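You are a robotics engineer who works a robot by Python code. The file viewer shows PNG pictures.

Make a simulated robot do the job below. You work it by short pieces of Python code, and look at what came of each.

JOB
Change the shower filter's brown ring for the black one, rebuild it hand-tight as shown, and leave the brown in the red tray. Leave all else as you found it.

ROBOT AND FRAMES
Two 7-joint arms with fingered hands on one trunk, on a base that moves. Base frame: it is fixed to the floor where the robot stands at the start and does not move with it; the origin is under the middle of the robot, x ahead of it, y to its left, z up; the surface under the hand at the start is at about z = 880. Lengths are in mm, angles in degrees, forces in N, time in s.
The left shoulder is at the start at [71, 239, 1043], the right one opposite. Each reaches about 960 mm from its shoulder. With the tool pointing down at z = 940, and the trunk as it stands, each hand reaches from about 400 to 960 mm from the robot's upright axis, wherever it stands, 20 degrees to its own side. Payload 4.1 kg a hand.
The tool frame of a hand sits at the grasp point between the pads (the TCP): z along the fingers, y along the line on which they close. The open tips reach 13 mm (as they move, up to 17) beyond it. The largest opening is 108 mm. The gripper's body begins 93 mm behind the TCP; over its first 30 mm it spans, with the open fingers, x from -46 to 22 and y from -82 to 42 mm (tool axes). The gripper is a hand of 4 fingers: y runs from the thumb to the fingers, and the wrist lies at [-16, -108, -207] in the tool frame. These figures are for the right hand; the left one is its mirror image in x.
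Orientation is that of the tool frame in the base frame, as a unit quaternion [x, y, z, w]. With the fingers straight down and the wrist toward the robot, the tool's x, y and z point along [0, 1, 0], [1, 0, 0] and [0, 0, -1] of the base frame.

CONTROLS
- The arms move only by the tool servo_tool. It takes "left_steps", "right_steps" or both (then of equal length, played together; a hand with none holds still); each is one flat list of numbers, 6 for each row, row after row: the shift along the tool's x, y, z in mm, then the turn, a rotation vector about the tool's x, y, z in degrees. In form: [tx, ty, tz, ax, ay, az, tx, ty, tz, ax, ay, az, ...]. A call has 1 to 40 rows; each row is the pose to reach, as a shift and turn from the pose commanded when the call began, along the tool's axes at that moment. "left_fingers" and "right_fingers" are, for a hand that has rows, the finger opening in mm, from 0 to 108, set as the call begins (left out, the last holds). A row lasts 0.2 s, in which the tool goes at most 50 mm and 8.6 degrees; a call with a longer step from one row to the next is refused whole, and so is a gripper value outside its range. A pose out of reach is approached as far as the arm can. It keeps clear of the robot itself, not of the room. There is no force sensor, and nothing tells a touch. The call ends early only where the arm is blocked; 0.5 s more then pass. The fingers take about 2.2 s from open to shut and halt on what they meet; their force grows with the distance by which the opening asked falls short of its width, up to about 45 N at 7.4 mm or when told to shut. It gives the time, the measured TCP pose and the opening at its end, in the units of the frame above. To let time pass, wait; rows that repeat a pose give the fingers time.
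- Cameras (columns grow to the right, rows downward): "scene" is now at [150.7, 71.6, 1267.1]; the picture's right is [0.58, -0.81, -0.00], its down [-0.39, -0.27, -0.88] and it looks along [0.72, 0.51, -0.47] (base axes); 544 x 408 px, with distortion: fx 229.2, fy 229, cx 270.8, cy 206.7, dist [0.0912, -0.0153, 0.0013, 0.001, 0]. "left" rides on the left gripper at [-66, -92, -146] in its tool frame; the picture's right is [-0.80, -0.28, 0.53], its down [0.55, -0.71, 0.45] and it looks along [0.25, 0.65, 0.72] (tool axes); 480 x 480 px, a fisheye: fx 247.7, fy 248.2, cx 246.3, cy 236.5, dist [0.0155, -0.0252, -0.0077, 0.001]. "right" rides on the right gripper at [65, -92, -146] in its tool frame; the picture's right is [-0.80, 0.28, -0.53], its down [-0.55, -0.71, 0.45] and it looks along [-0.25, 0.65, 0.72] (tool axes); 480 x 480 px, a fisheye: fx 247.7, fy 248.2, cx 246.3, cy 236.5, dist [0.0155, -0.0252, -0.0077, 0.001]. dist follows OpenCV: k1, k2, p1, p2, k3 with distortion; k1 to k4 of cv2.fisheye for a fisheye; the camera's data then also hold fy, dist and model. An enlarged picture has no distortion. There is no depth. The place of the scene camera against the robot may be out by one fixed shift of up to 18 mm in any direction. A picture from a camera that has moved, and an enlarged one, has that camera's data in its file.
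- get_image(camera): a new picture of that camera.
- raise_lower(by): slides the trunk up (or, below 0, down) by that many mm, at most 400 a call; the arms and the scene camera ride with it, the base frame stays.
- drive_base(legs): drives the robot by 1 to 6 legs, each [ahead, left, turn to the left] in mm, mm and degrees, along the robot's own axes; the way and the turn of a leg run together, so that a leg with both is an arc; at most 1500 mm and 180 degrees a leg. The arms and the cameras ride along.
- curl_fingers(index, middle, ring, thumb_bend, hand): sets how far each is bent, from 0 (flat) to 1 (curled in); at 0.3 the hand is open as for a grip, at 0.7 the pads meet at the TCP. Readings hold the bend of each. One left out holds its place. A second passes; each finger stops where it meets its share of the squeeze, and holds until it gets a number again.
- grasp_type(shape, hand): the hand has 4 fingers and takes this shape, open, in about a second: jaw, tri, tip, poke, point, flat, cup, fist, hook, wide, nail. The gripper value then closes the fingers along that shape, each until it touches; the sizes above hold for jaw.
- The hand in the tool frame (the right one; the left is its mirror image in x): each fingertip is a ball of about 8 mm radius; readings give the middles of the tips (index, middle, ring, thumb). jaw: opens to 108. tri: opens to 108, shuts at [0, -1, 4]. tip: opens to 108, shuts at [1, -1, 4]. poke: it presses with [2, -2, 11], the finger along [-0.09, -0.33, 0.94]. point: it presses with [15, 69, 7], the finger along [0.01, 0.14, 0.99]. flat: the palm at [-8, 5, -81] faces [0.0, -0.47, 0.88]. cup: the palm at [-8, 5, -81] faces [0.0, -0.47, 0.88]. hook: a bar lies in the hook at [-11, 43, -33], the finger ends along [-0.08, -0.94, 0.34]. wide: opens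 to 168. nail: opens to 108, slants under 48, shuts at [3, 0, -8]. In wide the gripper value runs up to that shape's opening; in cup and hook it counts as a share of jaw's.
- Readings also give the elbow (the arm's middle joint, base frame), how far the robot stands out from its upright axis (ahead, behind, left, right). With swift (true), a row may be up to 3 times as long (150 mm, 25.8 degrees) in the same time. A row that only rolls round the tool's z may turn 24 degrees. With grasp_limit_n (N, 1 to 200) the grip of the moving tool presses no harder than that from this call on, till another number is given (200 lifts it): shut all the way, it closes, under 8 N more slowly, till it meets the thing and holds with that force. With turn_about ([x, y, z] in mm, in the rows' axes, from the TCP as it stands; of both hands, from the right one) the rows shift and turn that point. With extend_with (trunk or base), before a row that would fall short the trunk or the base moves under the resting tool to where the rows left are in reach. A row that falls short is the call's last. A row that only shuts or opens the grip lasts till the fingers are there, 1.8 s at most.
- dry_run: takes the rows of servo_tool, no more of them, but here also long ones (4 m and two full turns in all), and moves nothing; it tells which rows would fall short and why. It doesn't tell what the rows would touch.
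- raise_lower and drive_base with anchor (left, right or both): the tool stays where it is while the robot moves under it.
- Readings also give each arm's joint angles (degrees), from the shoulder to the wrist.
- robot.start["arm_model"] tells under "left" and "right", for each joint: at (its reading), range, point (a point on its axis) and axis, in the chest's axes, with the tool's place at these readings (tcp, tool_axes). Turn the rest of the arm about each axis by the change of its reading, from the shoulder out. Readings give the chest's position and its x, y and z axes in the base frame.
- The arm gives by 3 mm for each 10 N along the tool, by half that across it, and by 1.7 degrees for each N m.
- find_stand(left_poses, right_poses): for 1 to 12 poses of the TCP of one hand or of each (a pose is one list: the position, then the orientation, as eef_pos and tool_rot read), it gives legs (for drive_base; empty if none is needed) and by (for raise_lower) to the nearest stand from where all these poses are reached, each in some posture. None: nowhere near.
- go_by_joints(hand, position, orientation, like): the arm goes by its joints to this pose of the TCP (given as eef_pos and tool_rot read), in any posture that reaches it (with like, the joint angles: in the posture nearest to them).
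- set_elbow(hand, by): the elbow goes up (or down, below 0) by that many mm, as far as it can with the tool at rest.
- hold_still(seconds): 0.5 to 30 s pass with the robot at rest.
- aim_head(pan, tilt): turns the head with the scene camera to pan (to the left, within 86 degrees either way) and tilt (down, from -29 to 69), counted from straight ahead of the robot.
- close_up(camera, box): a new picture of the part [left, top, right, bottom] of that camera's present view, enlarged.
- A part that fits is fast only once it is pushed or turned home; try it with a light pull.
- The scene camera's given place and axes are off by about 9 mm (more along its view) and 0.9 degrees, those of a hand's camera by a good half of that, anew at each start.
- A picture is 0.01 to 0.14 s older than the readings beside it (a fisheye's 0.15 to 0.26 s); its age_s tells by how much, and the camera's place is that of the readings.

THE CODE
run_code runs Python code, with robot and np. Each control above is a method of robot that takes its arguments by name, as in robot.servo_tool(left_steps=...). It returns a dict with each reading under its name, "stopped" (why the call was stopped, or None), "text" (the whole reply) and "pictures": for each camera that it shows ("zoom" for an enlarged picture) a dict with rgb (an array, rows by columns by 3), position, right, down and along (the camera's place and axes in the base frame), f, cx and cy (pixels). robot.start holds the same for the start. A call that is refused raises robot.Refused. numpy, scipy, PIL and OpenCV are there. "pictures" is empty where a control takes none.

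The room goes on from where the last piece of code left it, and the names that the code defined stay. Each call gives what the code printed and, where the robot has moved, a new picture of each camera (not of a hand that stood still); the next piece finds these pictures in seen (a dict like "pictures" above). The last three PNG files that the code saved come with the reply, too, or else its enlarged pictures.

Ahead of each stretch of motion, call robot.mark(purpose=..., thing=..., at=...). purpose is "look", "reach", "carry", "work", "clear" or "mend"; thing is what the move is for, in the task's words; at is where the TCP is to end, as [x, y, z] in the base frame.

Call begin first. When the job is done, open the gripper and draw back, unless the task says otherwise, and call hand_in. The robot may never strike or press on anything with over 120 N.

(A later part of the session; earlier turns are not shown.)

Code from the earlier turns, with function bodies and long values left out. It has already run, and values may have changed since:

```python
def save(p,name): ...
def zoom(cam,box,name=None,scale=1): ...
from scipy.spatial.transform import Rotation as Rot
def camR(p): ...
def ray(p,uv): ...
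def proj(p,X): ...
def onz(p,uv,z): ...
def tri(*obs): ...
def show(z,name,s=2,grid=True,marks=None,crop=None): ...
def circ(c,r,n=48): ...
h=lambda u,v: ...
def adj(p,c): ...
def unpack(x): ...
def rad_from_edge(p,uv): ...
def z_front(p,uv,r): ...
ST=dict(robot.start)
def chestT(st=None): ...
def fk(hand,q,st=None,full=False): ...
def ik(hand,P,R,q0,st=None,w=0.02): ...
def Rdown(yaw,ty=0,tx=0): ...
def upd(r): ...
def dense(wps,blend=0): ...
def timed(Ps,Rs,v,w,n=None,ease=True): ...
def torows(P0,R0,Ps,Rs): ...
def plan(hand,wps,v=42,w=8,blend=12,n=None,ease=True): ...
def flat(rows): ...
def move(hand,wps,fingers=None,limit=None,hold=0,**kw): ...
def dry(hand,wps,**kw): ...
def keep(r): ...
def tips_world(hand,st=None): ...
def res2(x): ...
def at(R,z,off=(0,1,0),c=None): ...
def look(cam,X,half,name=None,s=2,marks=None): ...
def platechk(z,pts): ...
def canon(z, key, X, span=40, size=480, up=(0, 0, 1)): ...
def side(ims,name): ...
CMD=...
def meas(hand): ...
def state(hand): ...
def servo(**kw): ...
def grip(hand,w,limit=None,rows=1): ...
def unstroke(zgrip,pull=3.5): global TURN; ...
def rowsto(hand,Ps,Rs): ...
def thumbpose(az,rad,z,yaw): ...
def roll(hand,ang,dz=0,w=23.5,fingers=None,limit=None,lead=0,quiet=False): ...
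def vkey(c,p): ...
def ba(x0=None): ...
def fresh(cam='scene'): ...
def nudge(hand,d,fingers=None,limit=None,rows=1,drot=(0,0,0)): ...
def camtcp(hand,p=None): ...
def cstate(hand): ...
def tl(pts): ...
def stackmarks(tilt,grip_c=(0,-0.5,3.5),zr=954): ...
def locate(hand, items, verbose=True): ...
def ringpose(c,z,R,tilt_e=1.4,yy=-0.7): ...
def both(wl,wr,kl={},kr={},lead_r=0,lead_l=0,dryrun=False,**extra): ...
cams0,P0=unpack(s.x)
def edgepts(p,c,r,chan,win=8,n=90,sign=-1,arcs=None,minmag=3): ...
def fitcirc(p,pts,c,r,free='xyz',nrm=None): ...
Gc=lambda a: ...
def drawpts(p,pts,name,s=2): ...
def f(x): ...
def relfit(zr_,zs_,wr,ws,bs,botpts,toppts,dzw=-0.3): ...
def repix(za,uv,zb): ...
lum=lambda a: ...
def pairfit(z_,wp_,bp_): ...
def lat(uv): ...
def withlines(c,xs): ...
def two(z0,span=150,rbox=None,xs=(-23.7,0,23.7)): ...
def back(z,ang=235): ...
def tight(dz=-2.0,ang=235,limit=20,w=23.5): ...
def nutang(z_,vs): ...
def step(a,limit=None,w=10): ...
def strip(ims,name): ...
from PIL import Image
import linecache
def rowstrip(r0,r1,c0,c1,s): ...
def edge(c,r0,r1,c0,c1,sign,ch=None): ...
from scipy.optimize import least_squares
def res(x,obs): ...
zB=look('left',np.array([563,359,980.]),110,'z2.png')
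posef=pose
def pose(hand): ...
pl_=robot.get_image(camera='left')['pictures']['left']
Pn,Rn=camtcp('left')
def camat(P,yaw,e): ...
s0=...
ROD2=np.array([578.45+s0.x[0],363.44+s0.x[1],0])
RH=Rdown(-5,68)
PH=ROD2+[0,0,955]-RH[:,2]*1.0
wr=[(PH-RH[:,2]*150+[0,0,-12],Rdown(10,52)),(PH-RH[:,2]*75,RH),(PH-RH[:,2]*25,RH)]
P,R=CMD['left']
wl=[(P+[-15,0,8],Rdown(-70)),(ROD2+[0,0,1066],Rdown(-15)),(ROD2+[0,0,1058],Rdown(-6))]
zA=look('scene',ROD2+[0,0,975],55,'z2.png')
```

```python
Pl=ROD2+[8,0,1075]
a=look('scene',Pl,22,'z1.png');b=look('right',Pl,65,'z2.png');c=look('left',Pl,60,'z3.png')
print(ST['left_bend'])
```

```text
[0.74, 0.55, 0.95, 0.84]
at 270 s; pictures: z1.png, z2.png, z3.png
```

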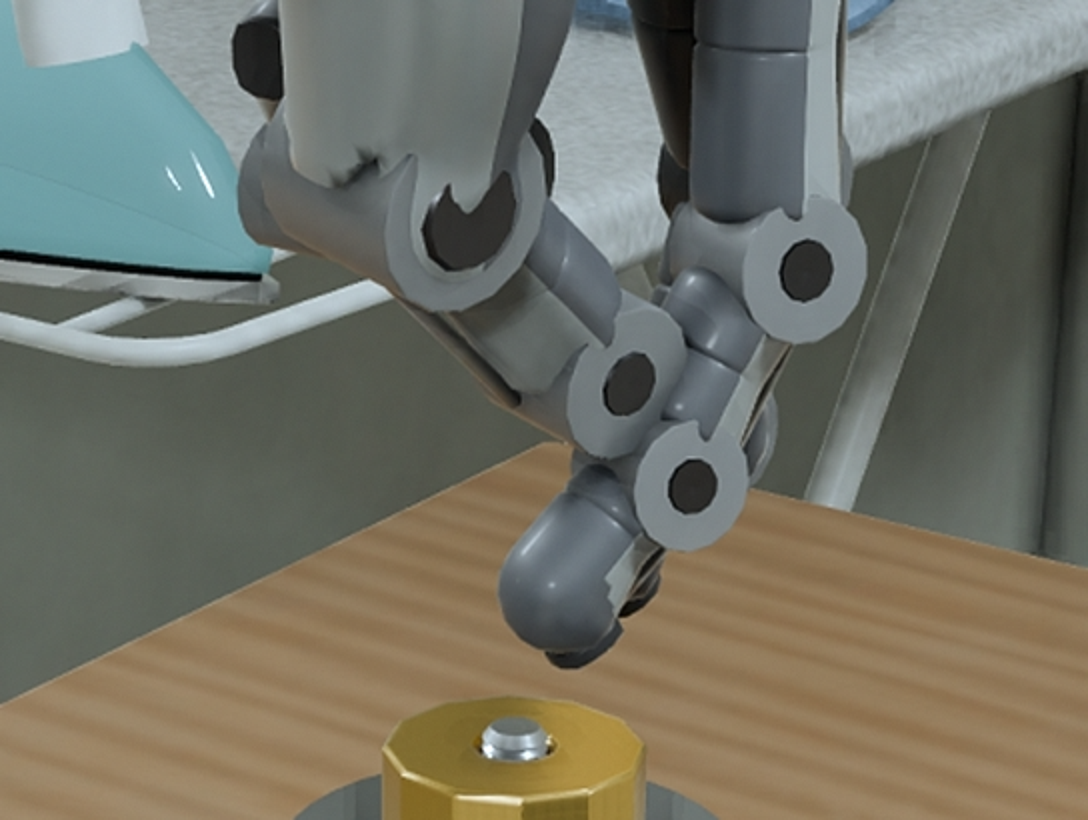

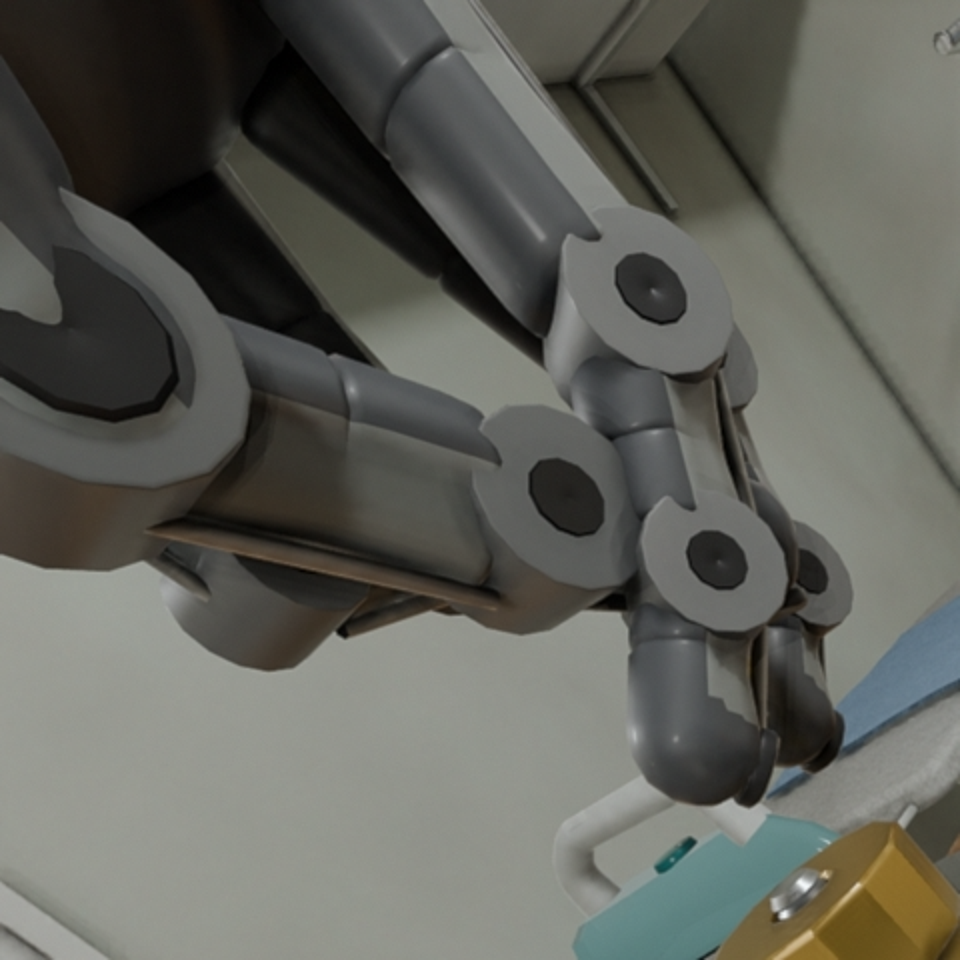

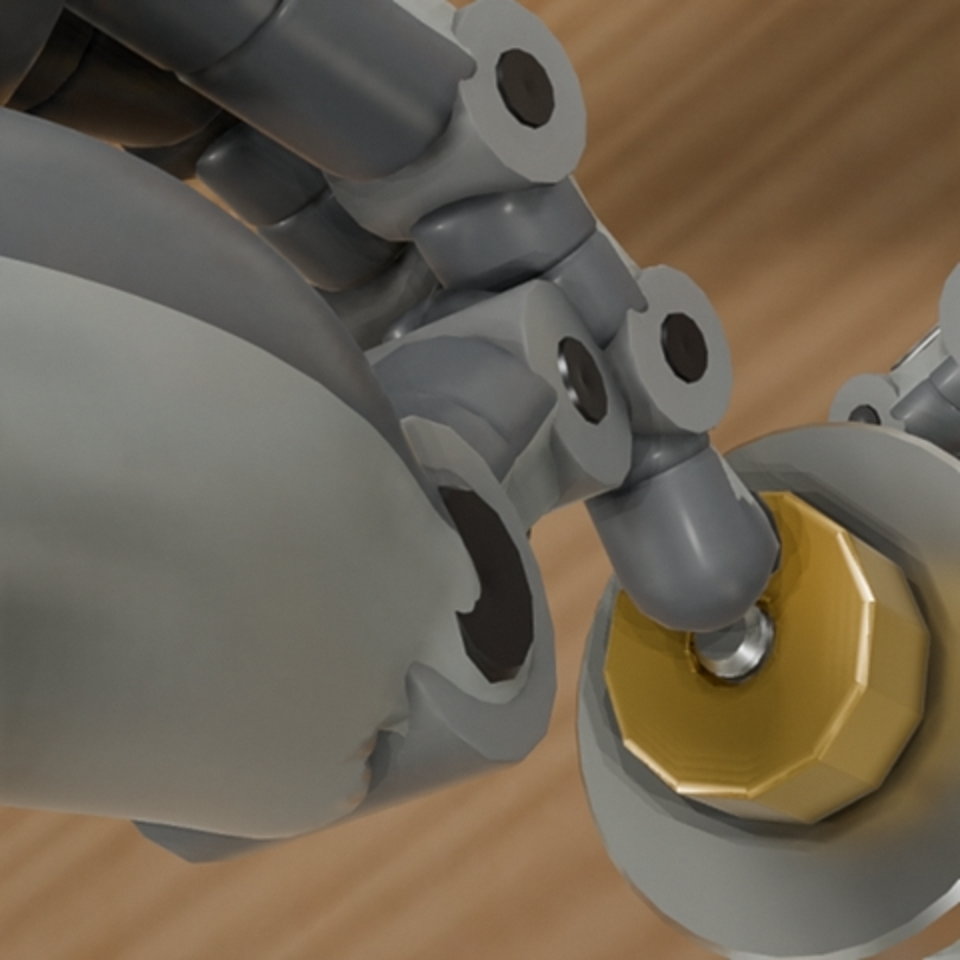

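```python
robot.mark(purpose='mend',thing='left fingers',at=list(CMD['left'][0]))
r=upd(robot.curl_fingers(index=0.88,thumb_bend=0.45,hand='left'));state('left');print(ST['left_bend'],r['stopped'])
a=look('scene',Pl,22,'z1.png')
```

```text
left t 271.8 cmd [ 561.48  358.92 1058.  ] err [-0.48  0.78 -0.  ] rot err [-0.1  -0.4   0.16] w 15.2 q [ 129   98 -110  127   91  -62   49] tips [[-7.6, -7.4, -6.7], [8.5, 28.0, 4.2], [27.2, -8.6, -59.6], [-7.8, 21.6, -15.4]]
[0.76, 0.55, 0.95, 0.81] None
at 272 s; pictures: scene, z1.png
```

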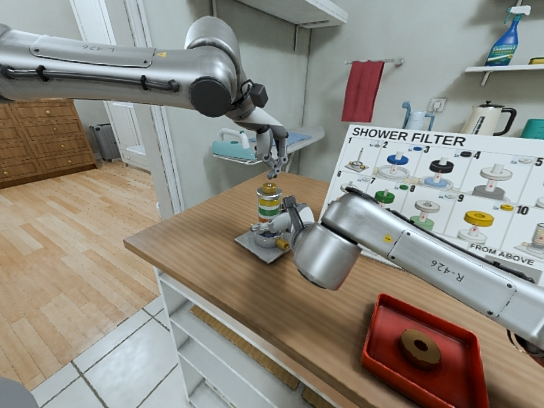

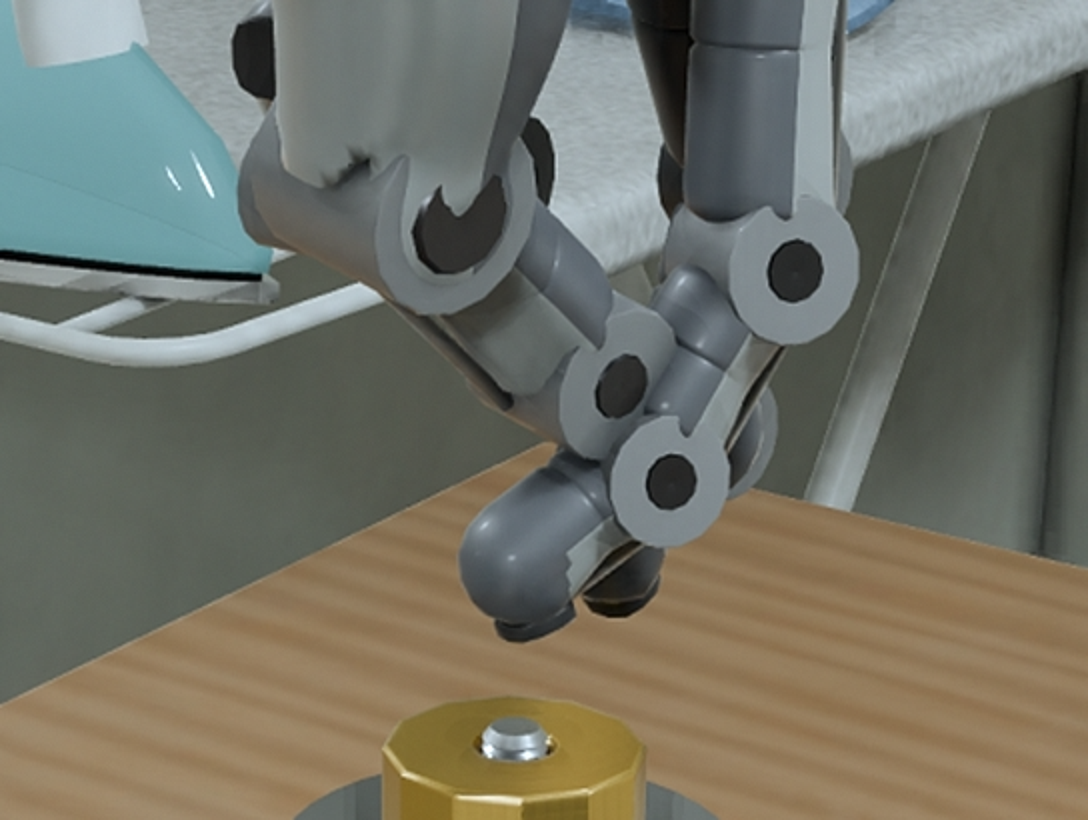

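```python
r=nudge('left',[0,0,4],fingers=108,limit=200,rows=6);print(ST['left_bend'])
a=look('scene',Pl,26,'z1.png')
```

```text
left t 273.5 cmd [ 561.48  358.92 1062.  ] err [ 0.82 -0.42  0.6 ] rot err [-0.1  -0.4   0.16] w 25.8 q [ 129   98 -110  127   91  -62   49] tips [[-11.8, 6.0, 4.3], [8.2, 60.8, 4.9], [27.2, -8.6, -59.6], [-8.1, 23.0, -12.9]]
[0.68, 0.3, 0.95, 0.82]
at 274 s; pictures: scene, left, z1.png
```

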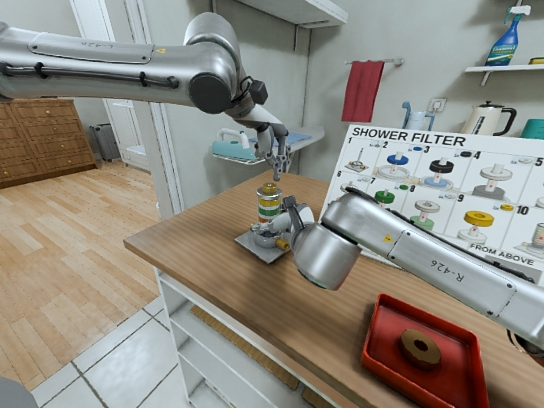

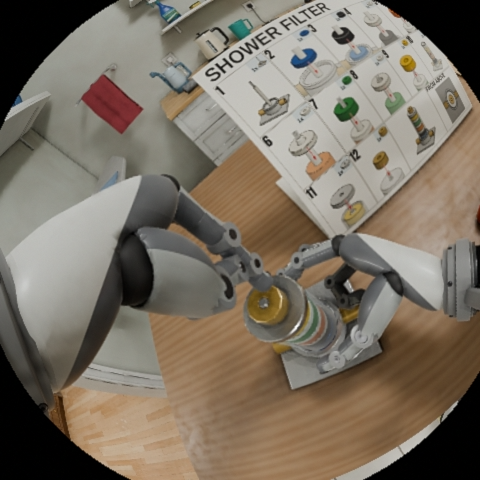

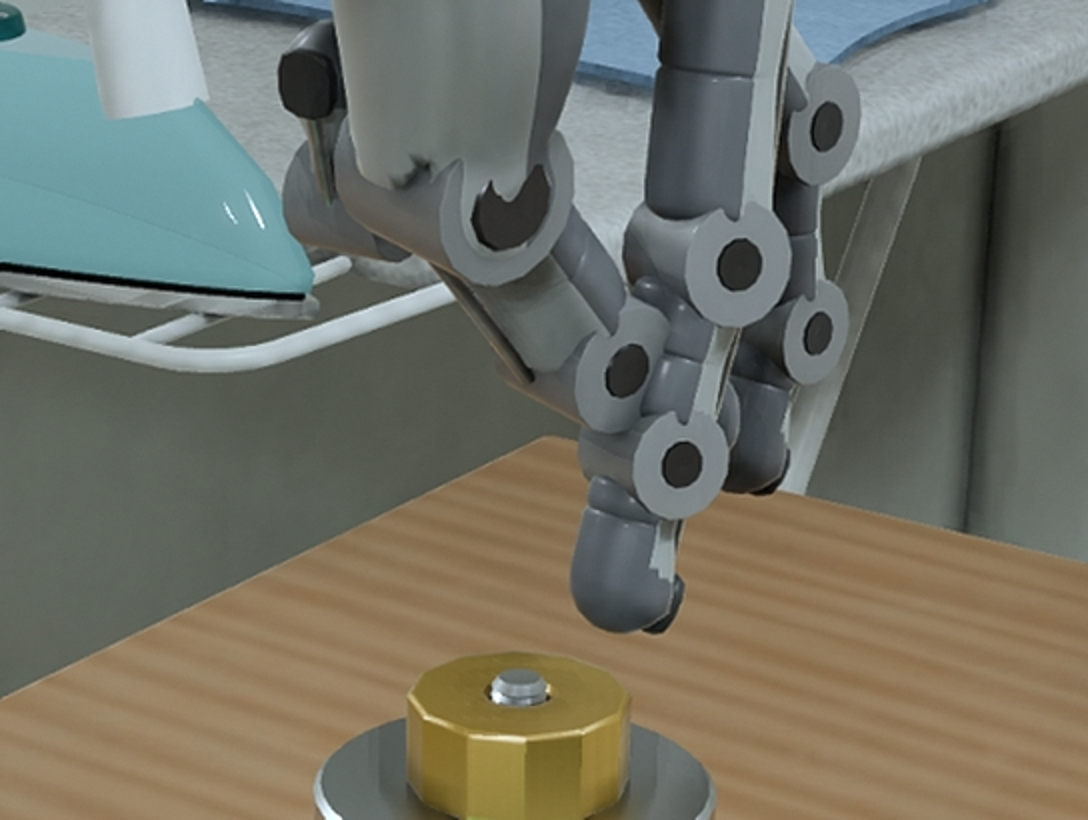

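```python
r=upd(robot.curl_fingers(index=1.0,hand='left'));state('left');print(ST['left_bend'],r['stopped'])
a=look('scene',Pl,26,'z1.png')
```

```text
left t 276.6 cmd [ 561.48  358.92 1062.  ] err [ 0.82 -0.42  0.6 ] rot err [-0.1  -0.4   0.16] w 9.9 q [ 129   98 -110  127   91  -62   49] tips [[-12.9, 8.0, 5.6], [8.2, 60.8, 4.9], [27.2, -8.6, -59.6], [-8.3, 25.5, -11.0]]
[0.64, 0.3, 0.95, 0.83] None
at 277 s; pictures: scene, left, z1.png
```

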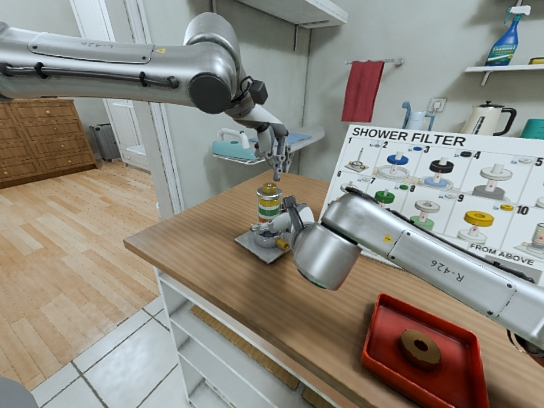

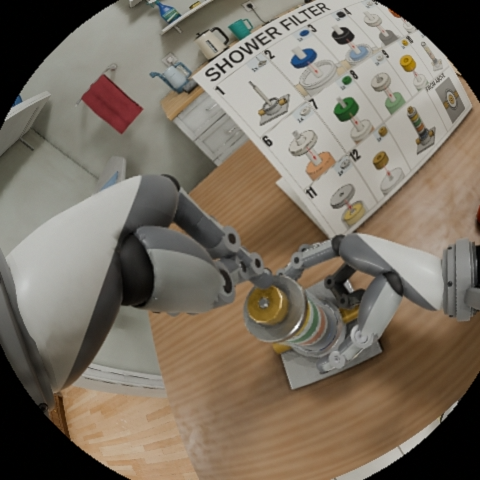

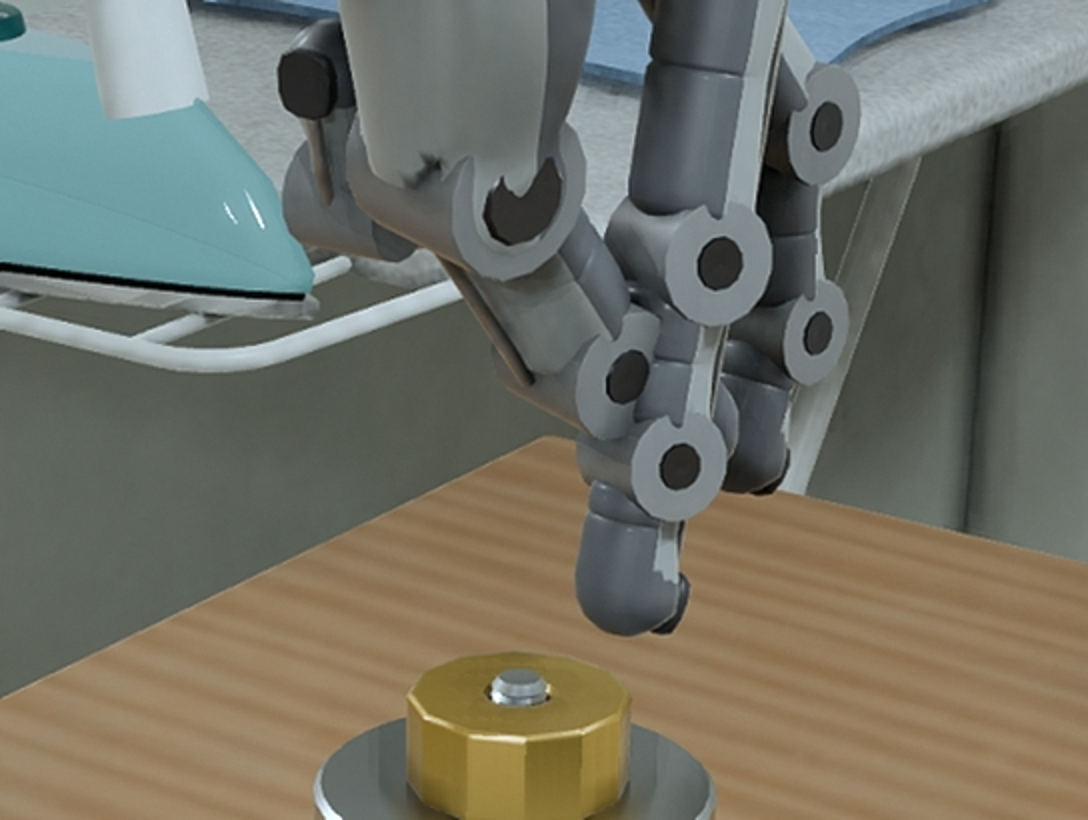

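```python
r=upd(robot.grasp_type(shape='fist',hand='left'));state('left');print(ST['left_bend'],r['stopped'],r['text'][:300])
a=look('scene',Pl+[0,0,15],30,'z1.png')
```

```text
left t 278.2 cmd [ 561.48  358.92 1062.  ] err [ 0.72 -0.42  0.7 ] rot err [-0.1  -0.4   0.08] w 0.0 q [ 129   98 -110  127   91  -62   49] tips [[-9.0, 16.9, -17.9], [10.3, -8.6, -54.7], [26.6, -11.3, -65.1], [-8.8, 24.1, -29.9]]
[0.74, 0.96, 0.98, 1.0] None t: 278.2
left_eef_pos: [562.2, 358.5, 1062.7]
left_tool_rot: [0.744, 0.669, -0.002, 0.003]
left_grip_width: 0.0
left_shape: fist
left_bend: [0.74, 0.96, 0.98, 1.0]
left_fingertips: [[-9.0, 16.9, -17.9], [10.3, -8.6, -54.7], [26.6, -11.3, -65.1], [-8.8, 24.1, -29.9]]
left_joint angles: [129.2, 98.0,
at 278 s; pictures: scene, left, z1.png
```

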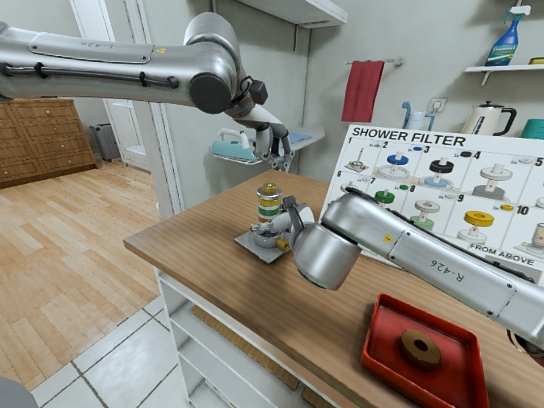

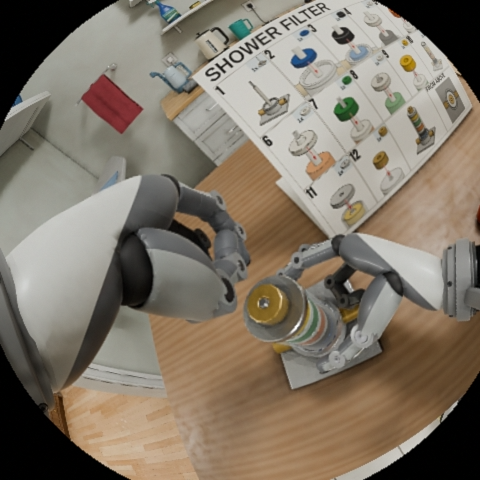

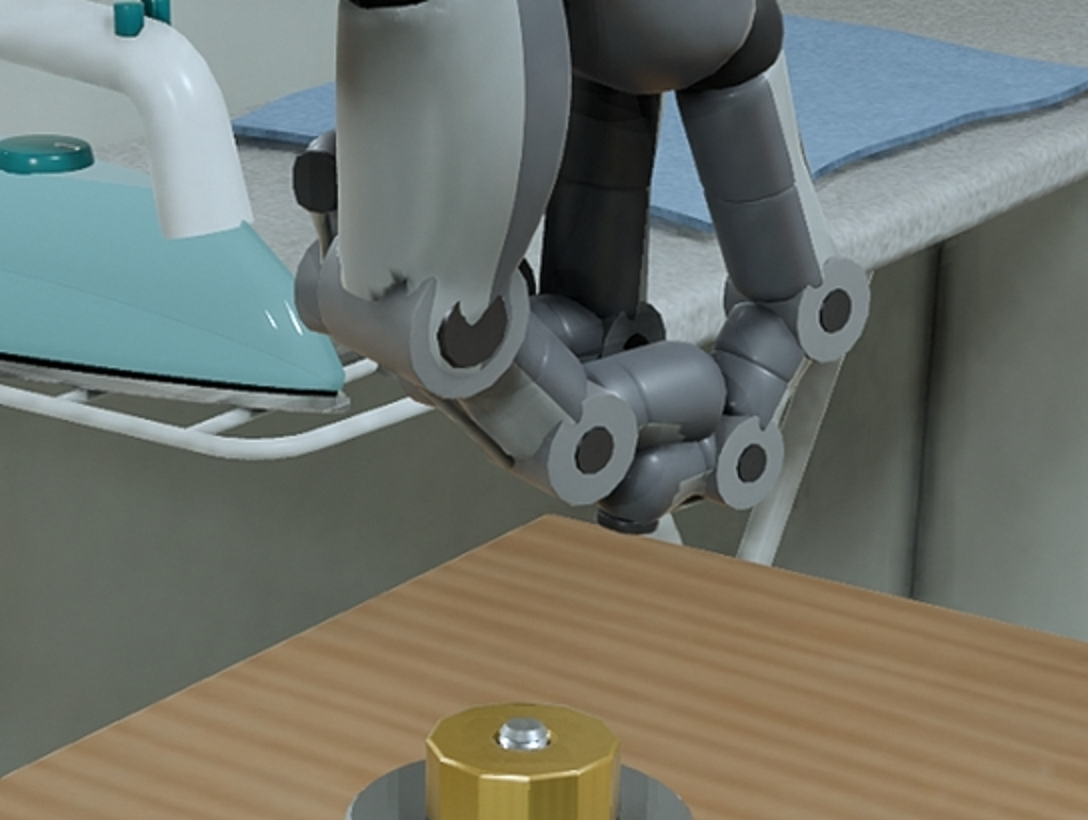

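```python
r=upd(robot.grasp_type(shape='tri',hand='left'));state('left');print(ST['left_bend'],r['stopped'])
cstate('left');cstate('right')
for hd in('left','right'):
    Pc,Rc=camtcp(hd);print(hd,'axis in tool',(ROD2+[0,0,Pc[2]]-Pc)@Rc)
zR=look('right',ROD2+[0,0,1030],40,'z1.png')
```

```text
left t 279.1 cmd [ 561.48  358.92 1062.  ] err [ 0.82 -0.42  0.5 ] rot err [-0.1  -0.4   0.16] w 103.0 q [ 129   98 -110  127   91  -62   49] tips [[-10.2, 58.8, 5.7], [9.9, 56.9, 4.7], [26.8, -8.2, -60.6], [6.5, -55.4, 3.3]]
[0.31, 0.34, 0.96, 0.31] None
left cam tcp [ 562.36  360.14 1061.32] err [ 0.87  1.22 -0.68] rot err [-0.16 -0.38  0.16]
right cam tcp [558.69 359.7  954.73] err [-2.71  1.7  -0.64] rot err [ 0.38  0.05 -0.15]
left axis in tool [-1.3  -0.74  0.01]
right axis in tool [-0.21  2.84 -0.51]
at 279 s; pictures: scene, left, z1.png
```

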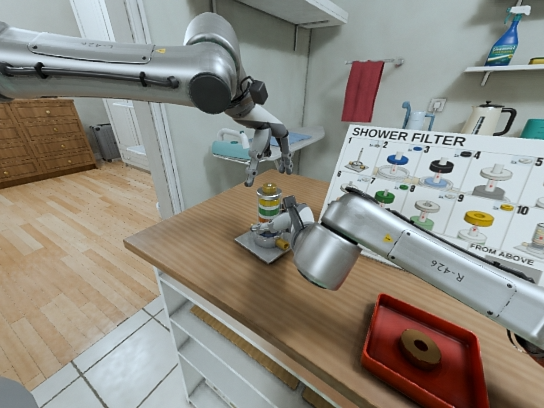

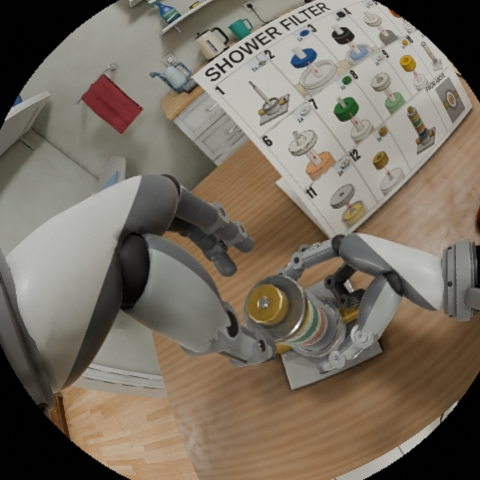

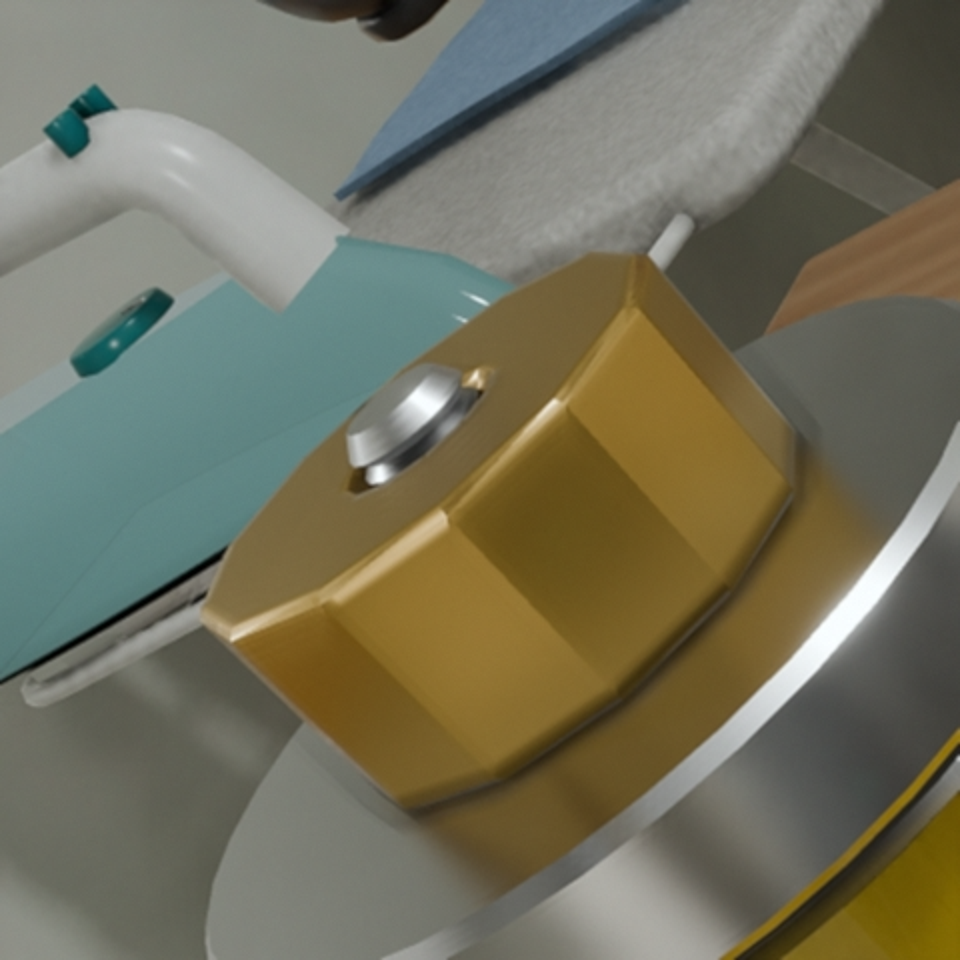

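```python
robot.mark(purpose='reach',thing='brass nut',at=list(ROD2+[-0.6,-0.8,1038]))
Pl_,Rl_=CMD['left'];Pr_,Rr_=CMD['right']
dl=(ROD2+[-0.6,-0.8,1038.2]-Pl_)@Rl_
fl_=[0.1,0.3,0.5,0.7,0.85,0.95,1,1]
fr2=[0.6,1,1,1,1,1,1,1]
r=servo(left_steps=flat([np.r_[dl*t,0,0,0] for t in fl_]),right_steps=flat([[0,3.0*t,0,0,0,0] for t in fr2]),left_fingers=42,right_fingers=40,grasp_limit_n=20)
state('left');state('right');cstate('left');cstate('right')
def nutviews(name='z1.png',prev=None):
    a=look('right',ROD2+[0,0,1030],48);b=look('scene',ROD2+[0,0,1030],20)
    ca,cb=canon(a,'r',ROD2+[0,0,1030],66,750),canon(b,'s',ROD2+[0,0,1028],66,750)
    if prev is None: side([ca,cb],name)
    else: Image.fromarray(np.vstack([np.hstack([prev[0]['rgb'][130:650],prev[1]['rgb'][130:650]]),np.hstack([ca['rgb'][130:650],cb['rgb'][130:650]])])).save(name)
    return ca,cb
v0=nutviews()
zA=look('scene',ROD2+[0,0,965],58,'z2.png',marks=[(np.array([posef(np.array([s0.x[0],s0.x[1],0,0,0,s0.x[2]]),P0[k]) for k in 'ABCT']),'red')])
```

```text
left t 281.2 cmd [ 560.88  358.12 1038.2 ] err [ 0.82 -0.72  0.4 ] rot err [-0.1  -0.4   0.16] w 42.3 q [ 127   99 -110  129   88  -60   50] tips [[-9.2, 28.5, 5.2], [10.9, 28.8, 4.2], [26.8, -8.0, -60.1], [1.6, -29.3, 3.4]]
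right t 281.2 cmd [564.39 357.74 955.37] err [-0.09 -0.54  0.13] rot err [ 0.24  0.12 -0.14] w 48.0 q [  80    8  -58   92 -159   58  -47] tips [[9.7, 31.4, 3.7], [-9.2, 32.1, 4.5], [-27.0, -7.5, -69.6], [-3.3, -34.8, 2.3]]
left cam tcp [ 561.74  360.03 1038.14] err [ 0.86  1.91 -0.06] rot err [-0.13 -0.41  0.12]
right cam tcp [562.74 358.99 956.09] err [-1.65  1.26  0.71] rot err [ 0.44  0.12 -0.06]
at 281 s; pictures: scene, right, left, z1.png, z2.png
```

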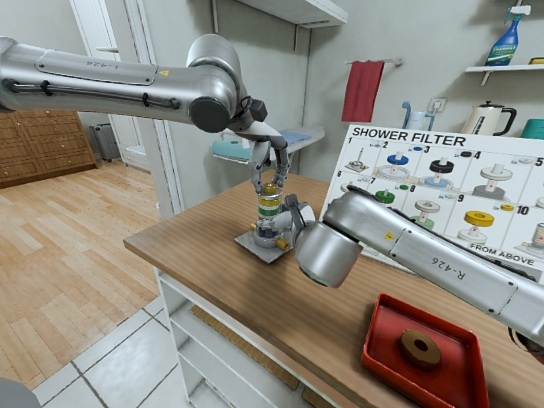

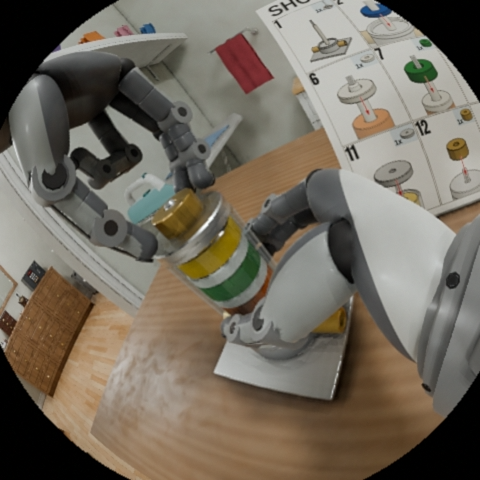

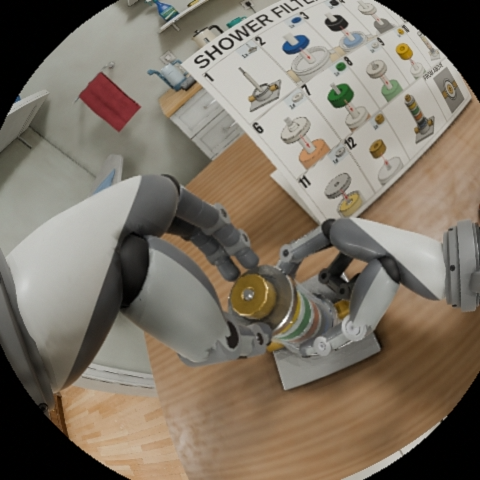

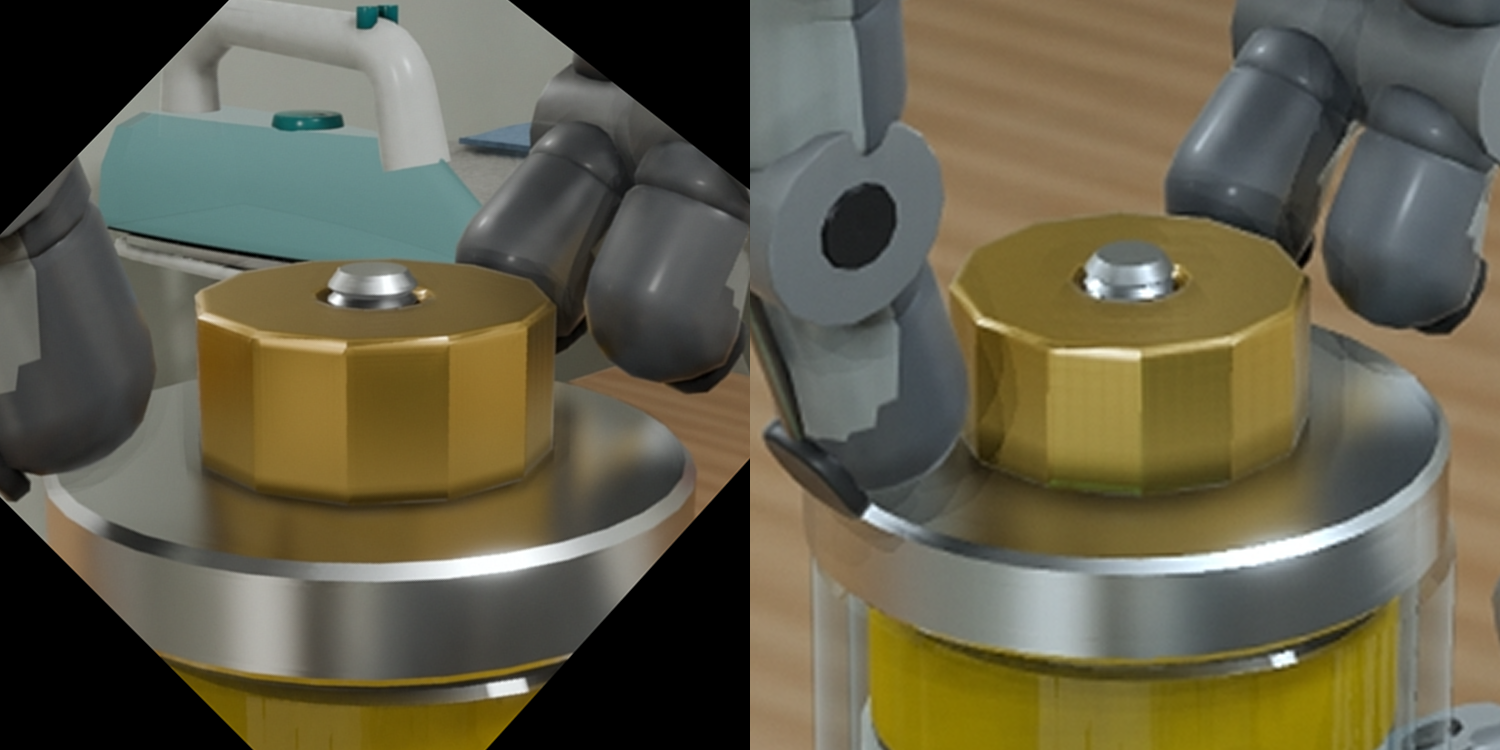

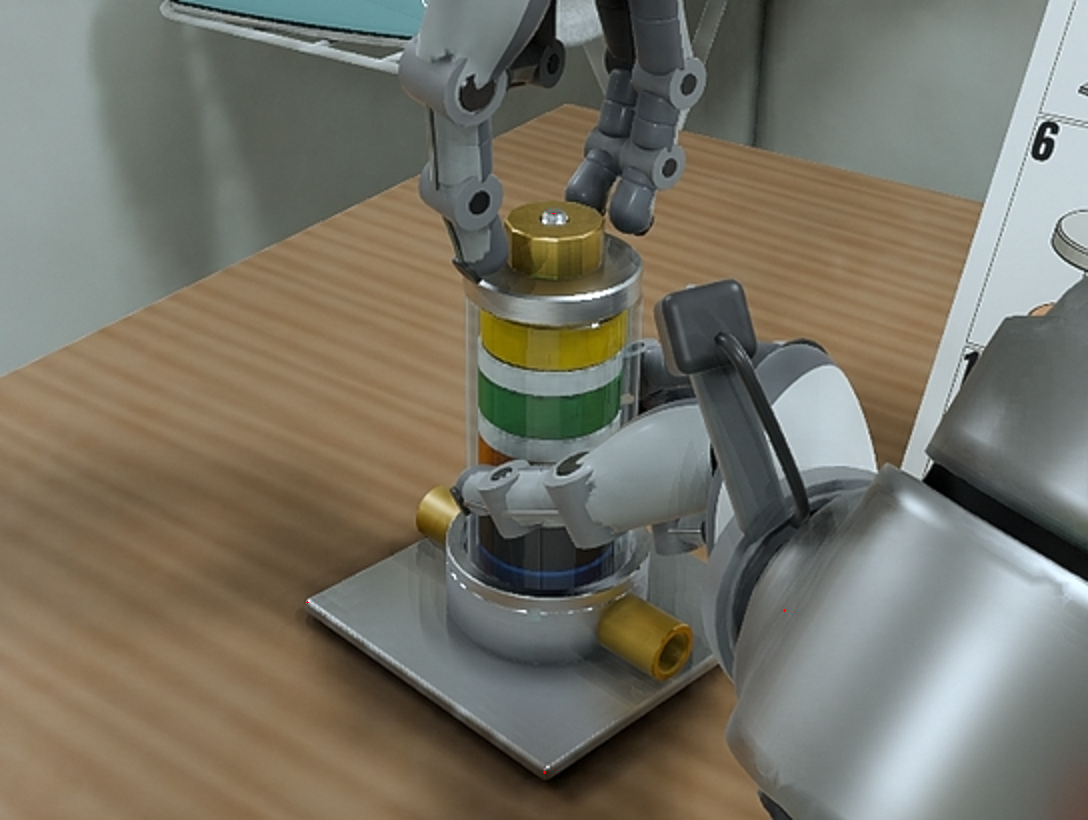

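```python
zl_=look('left',ROD2+[0,0,1036],30)
g=zl_['rgb'].astype(float);pa=adj(zl_,cams0['l']);Pc,Rc=camtcp('left')
print('axis by model, tool',(ROD2+[0,0,1039]-Pc)@Rc)
nudge('left',[0,-0.3,-1.2],fingers=12,limit=30,rows=5);cstate('left')
v1=nutviews(prev=v0)
show(pa,'z2.png',2,marks=[(np.array([ROD2+[0,0,1039]]),'red')])
```

```text
axis by model, tool [-1.14 -0.13 -0.85]
left t 282.7 cmd [ 560.88  357.82 1037.  ] err [ 0.82  0.38 -0.  ] rot err [-0.1  -0.4   0.08] w 20.0 q [ 126   98 -111  129   88  -60   51] tips [[-10.5, 18.0, 4.3], [10.0, 18.0, 3.1], [26.6, -7.8, -66.7], [0.5, -19.5, 2.7]]
left cam tcp [ 561.47  357.95 1037.74] err [0.59 0.13 0.74] rot err [-0.12 -0.4   0.08]
at 283 s; pictures: scene, left, z1.png, z2.png
```

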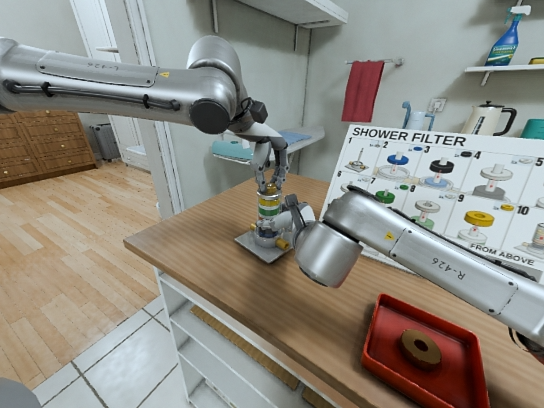

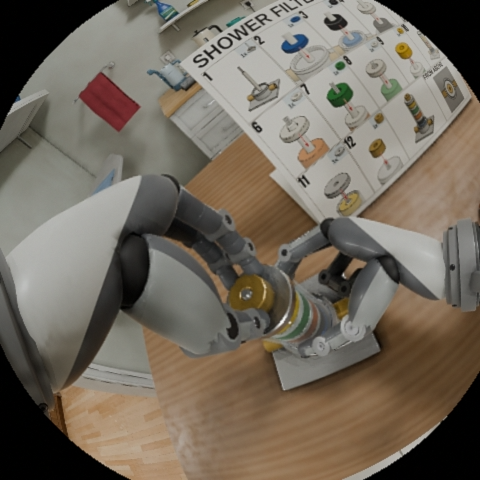

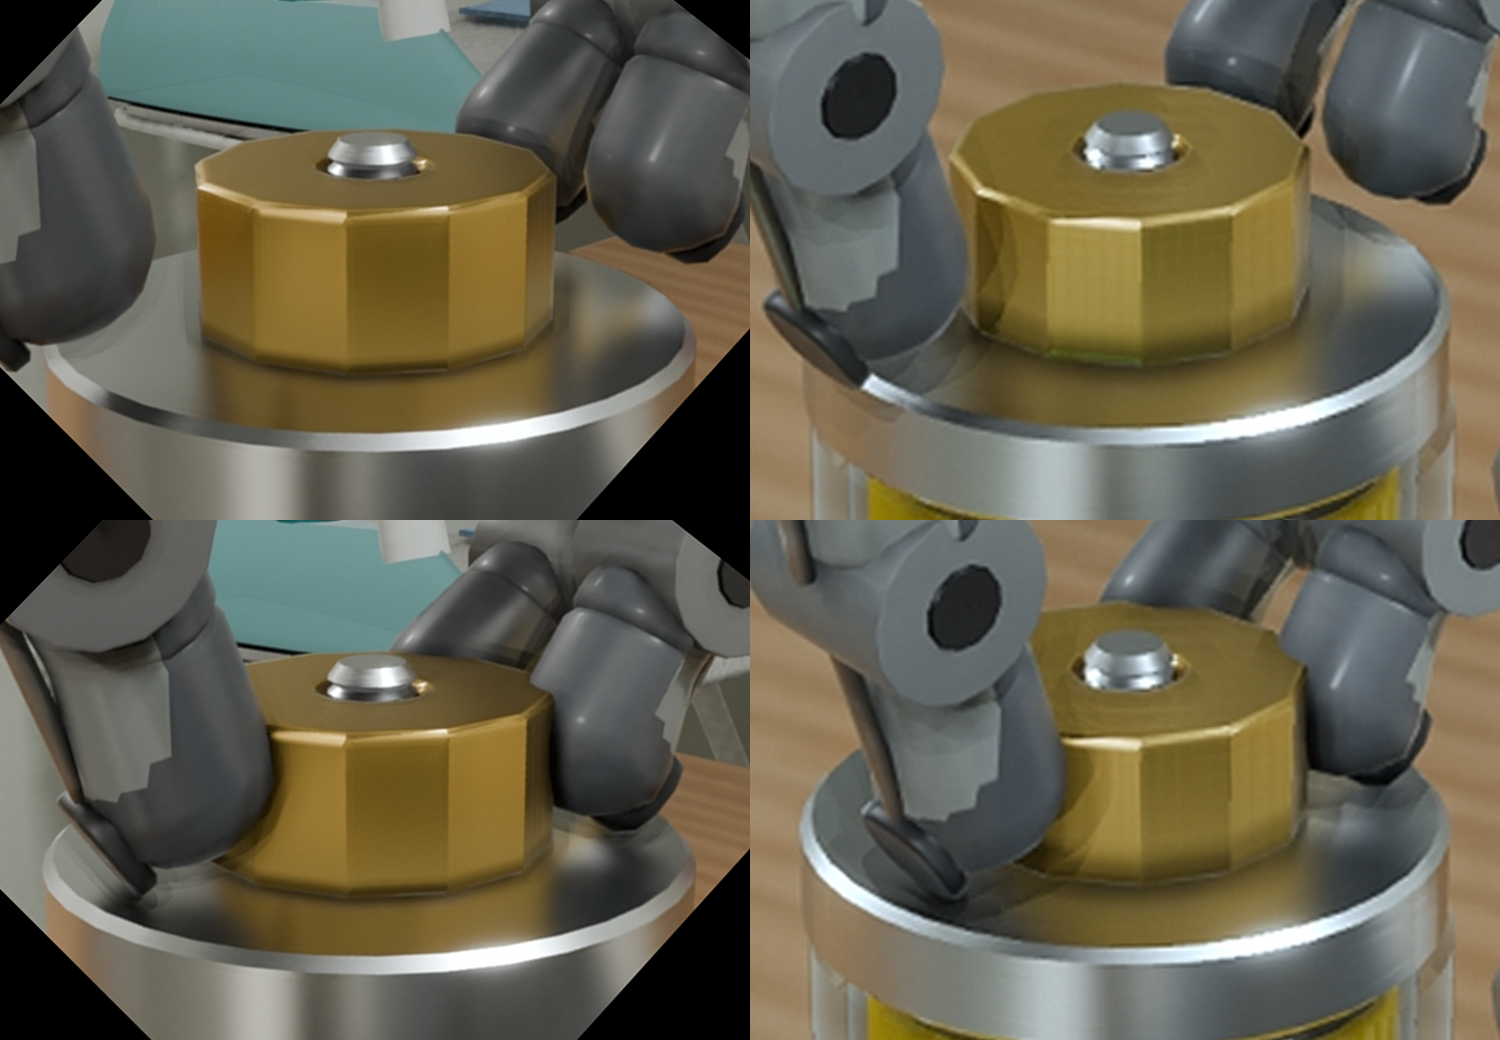

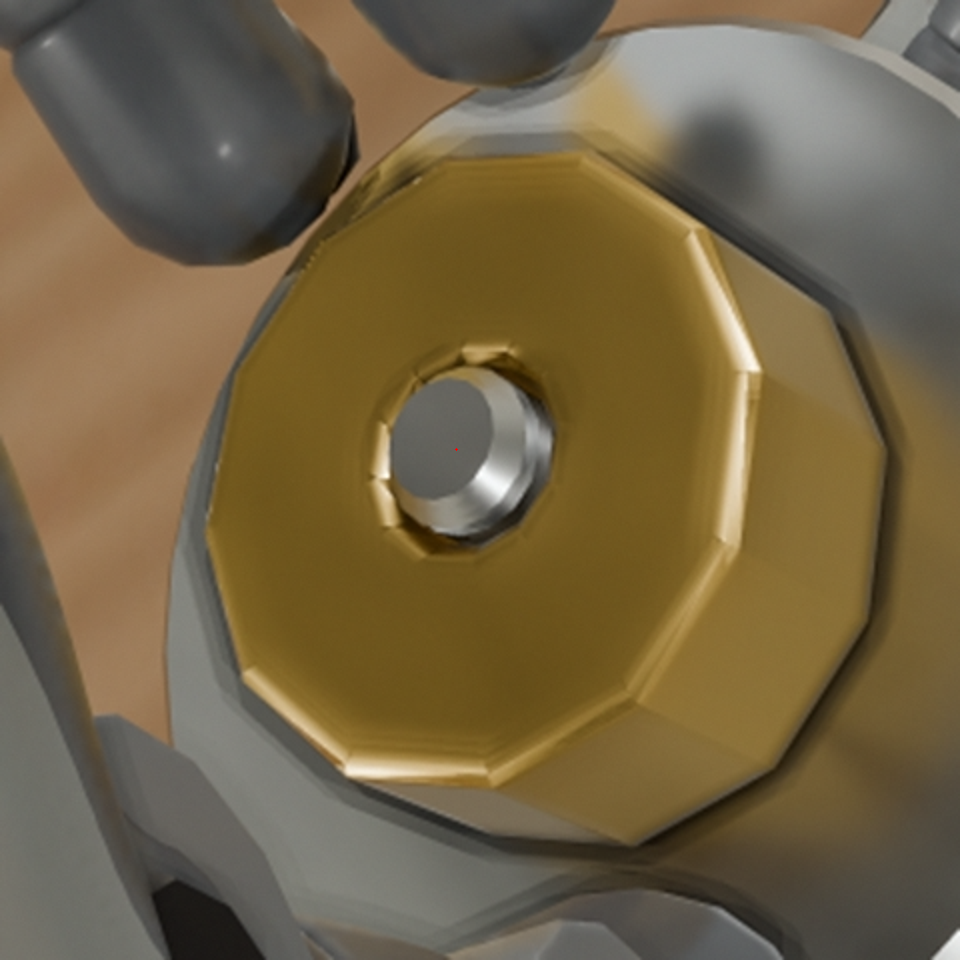

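```python
robot.mark(purpose='work',thing='brass nut',at=list(CMD['left'][0]))
r=roll('left',-18,w=6);cstate('left');state('right')
v2=nutviews(prev=v1)
def platemarks(name='z2.png'):
    return look('scene',ROD2+[0,0,965],58,name,marks=[(np.array([posef(np.array([s0.x[0],s0.x[1],0,0,0,s0.x[2]]),P0[k]) for k in 'ABCT']),'red')])
zA=platemarks()
```

```text
left t 284.2 cmd [ 560.88  357.82 1037.  ] err [ 0.72 -4.32 10.6 ] rot err [-0.83  0.01  0.4 ] w 10.7 q [ 127   99 -110  124  102  -54   24] tips [[-9.1, 5.1, 1.4], [10.6, 8.2, 1.4], [26.8, -6.9, -65.1], [-3.0, -0.5, -2.5]]
left cam tcp [ 560.95  353.2  1047.61] err [ 0.07 -4.63 10.61] rot err [-0.86  0.    0.41]
right t 284.2 cmd [564.39 357.74 955.37] err [-1.69 -5.14  4.83] rot err [-0.05  0.2  -0.14] w 44.0 q [  80    8  -58   92 -159   58  -46] tips [[9.1, 29.0, 3.5], [-8.9, 29.2, 4.3], [-27.2, -4.6, -71.6], [-3.2, -31.8, 2.6]]
at 284 s; pictures: scene, right, left, z1.png, z2.png
```

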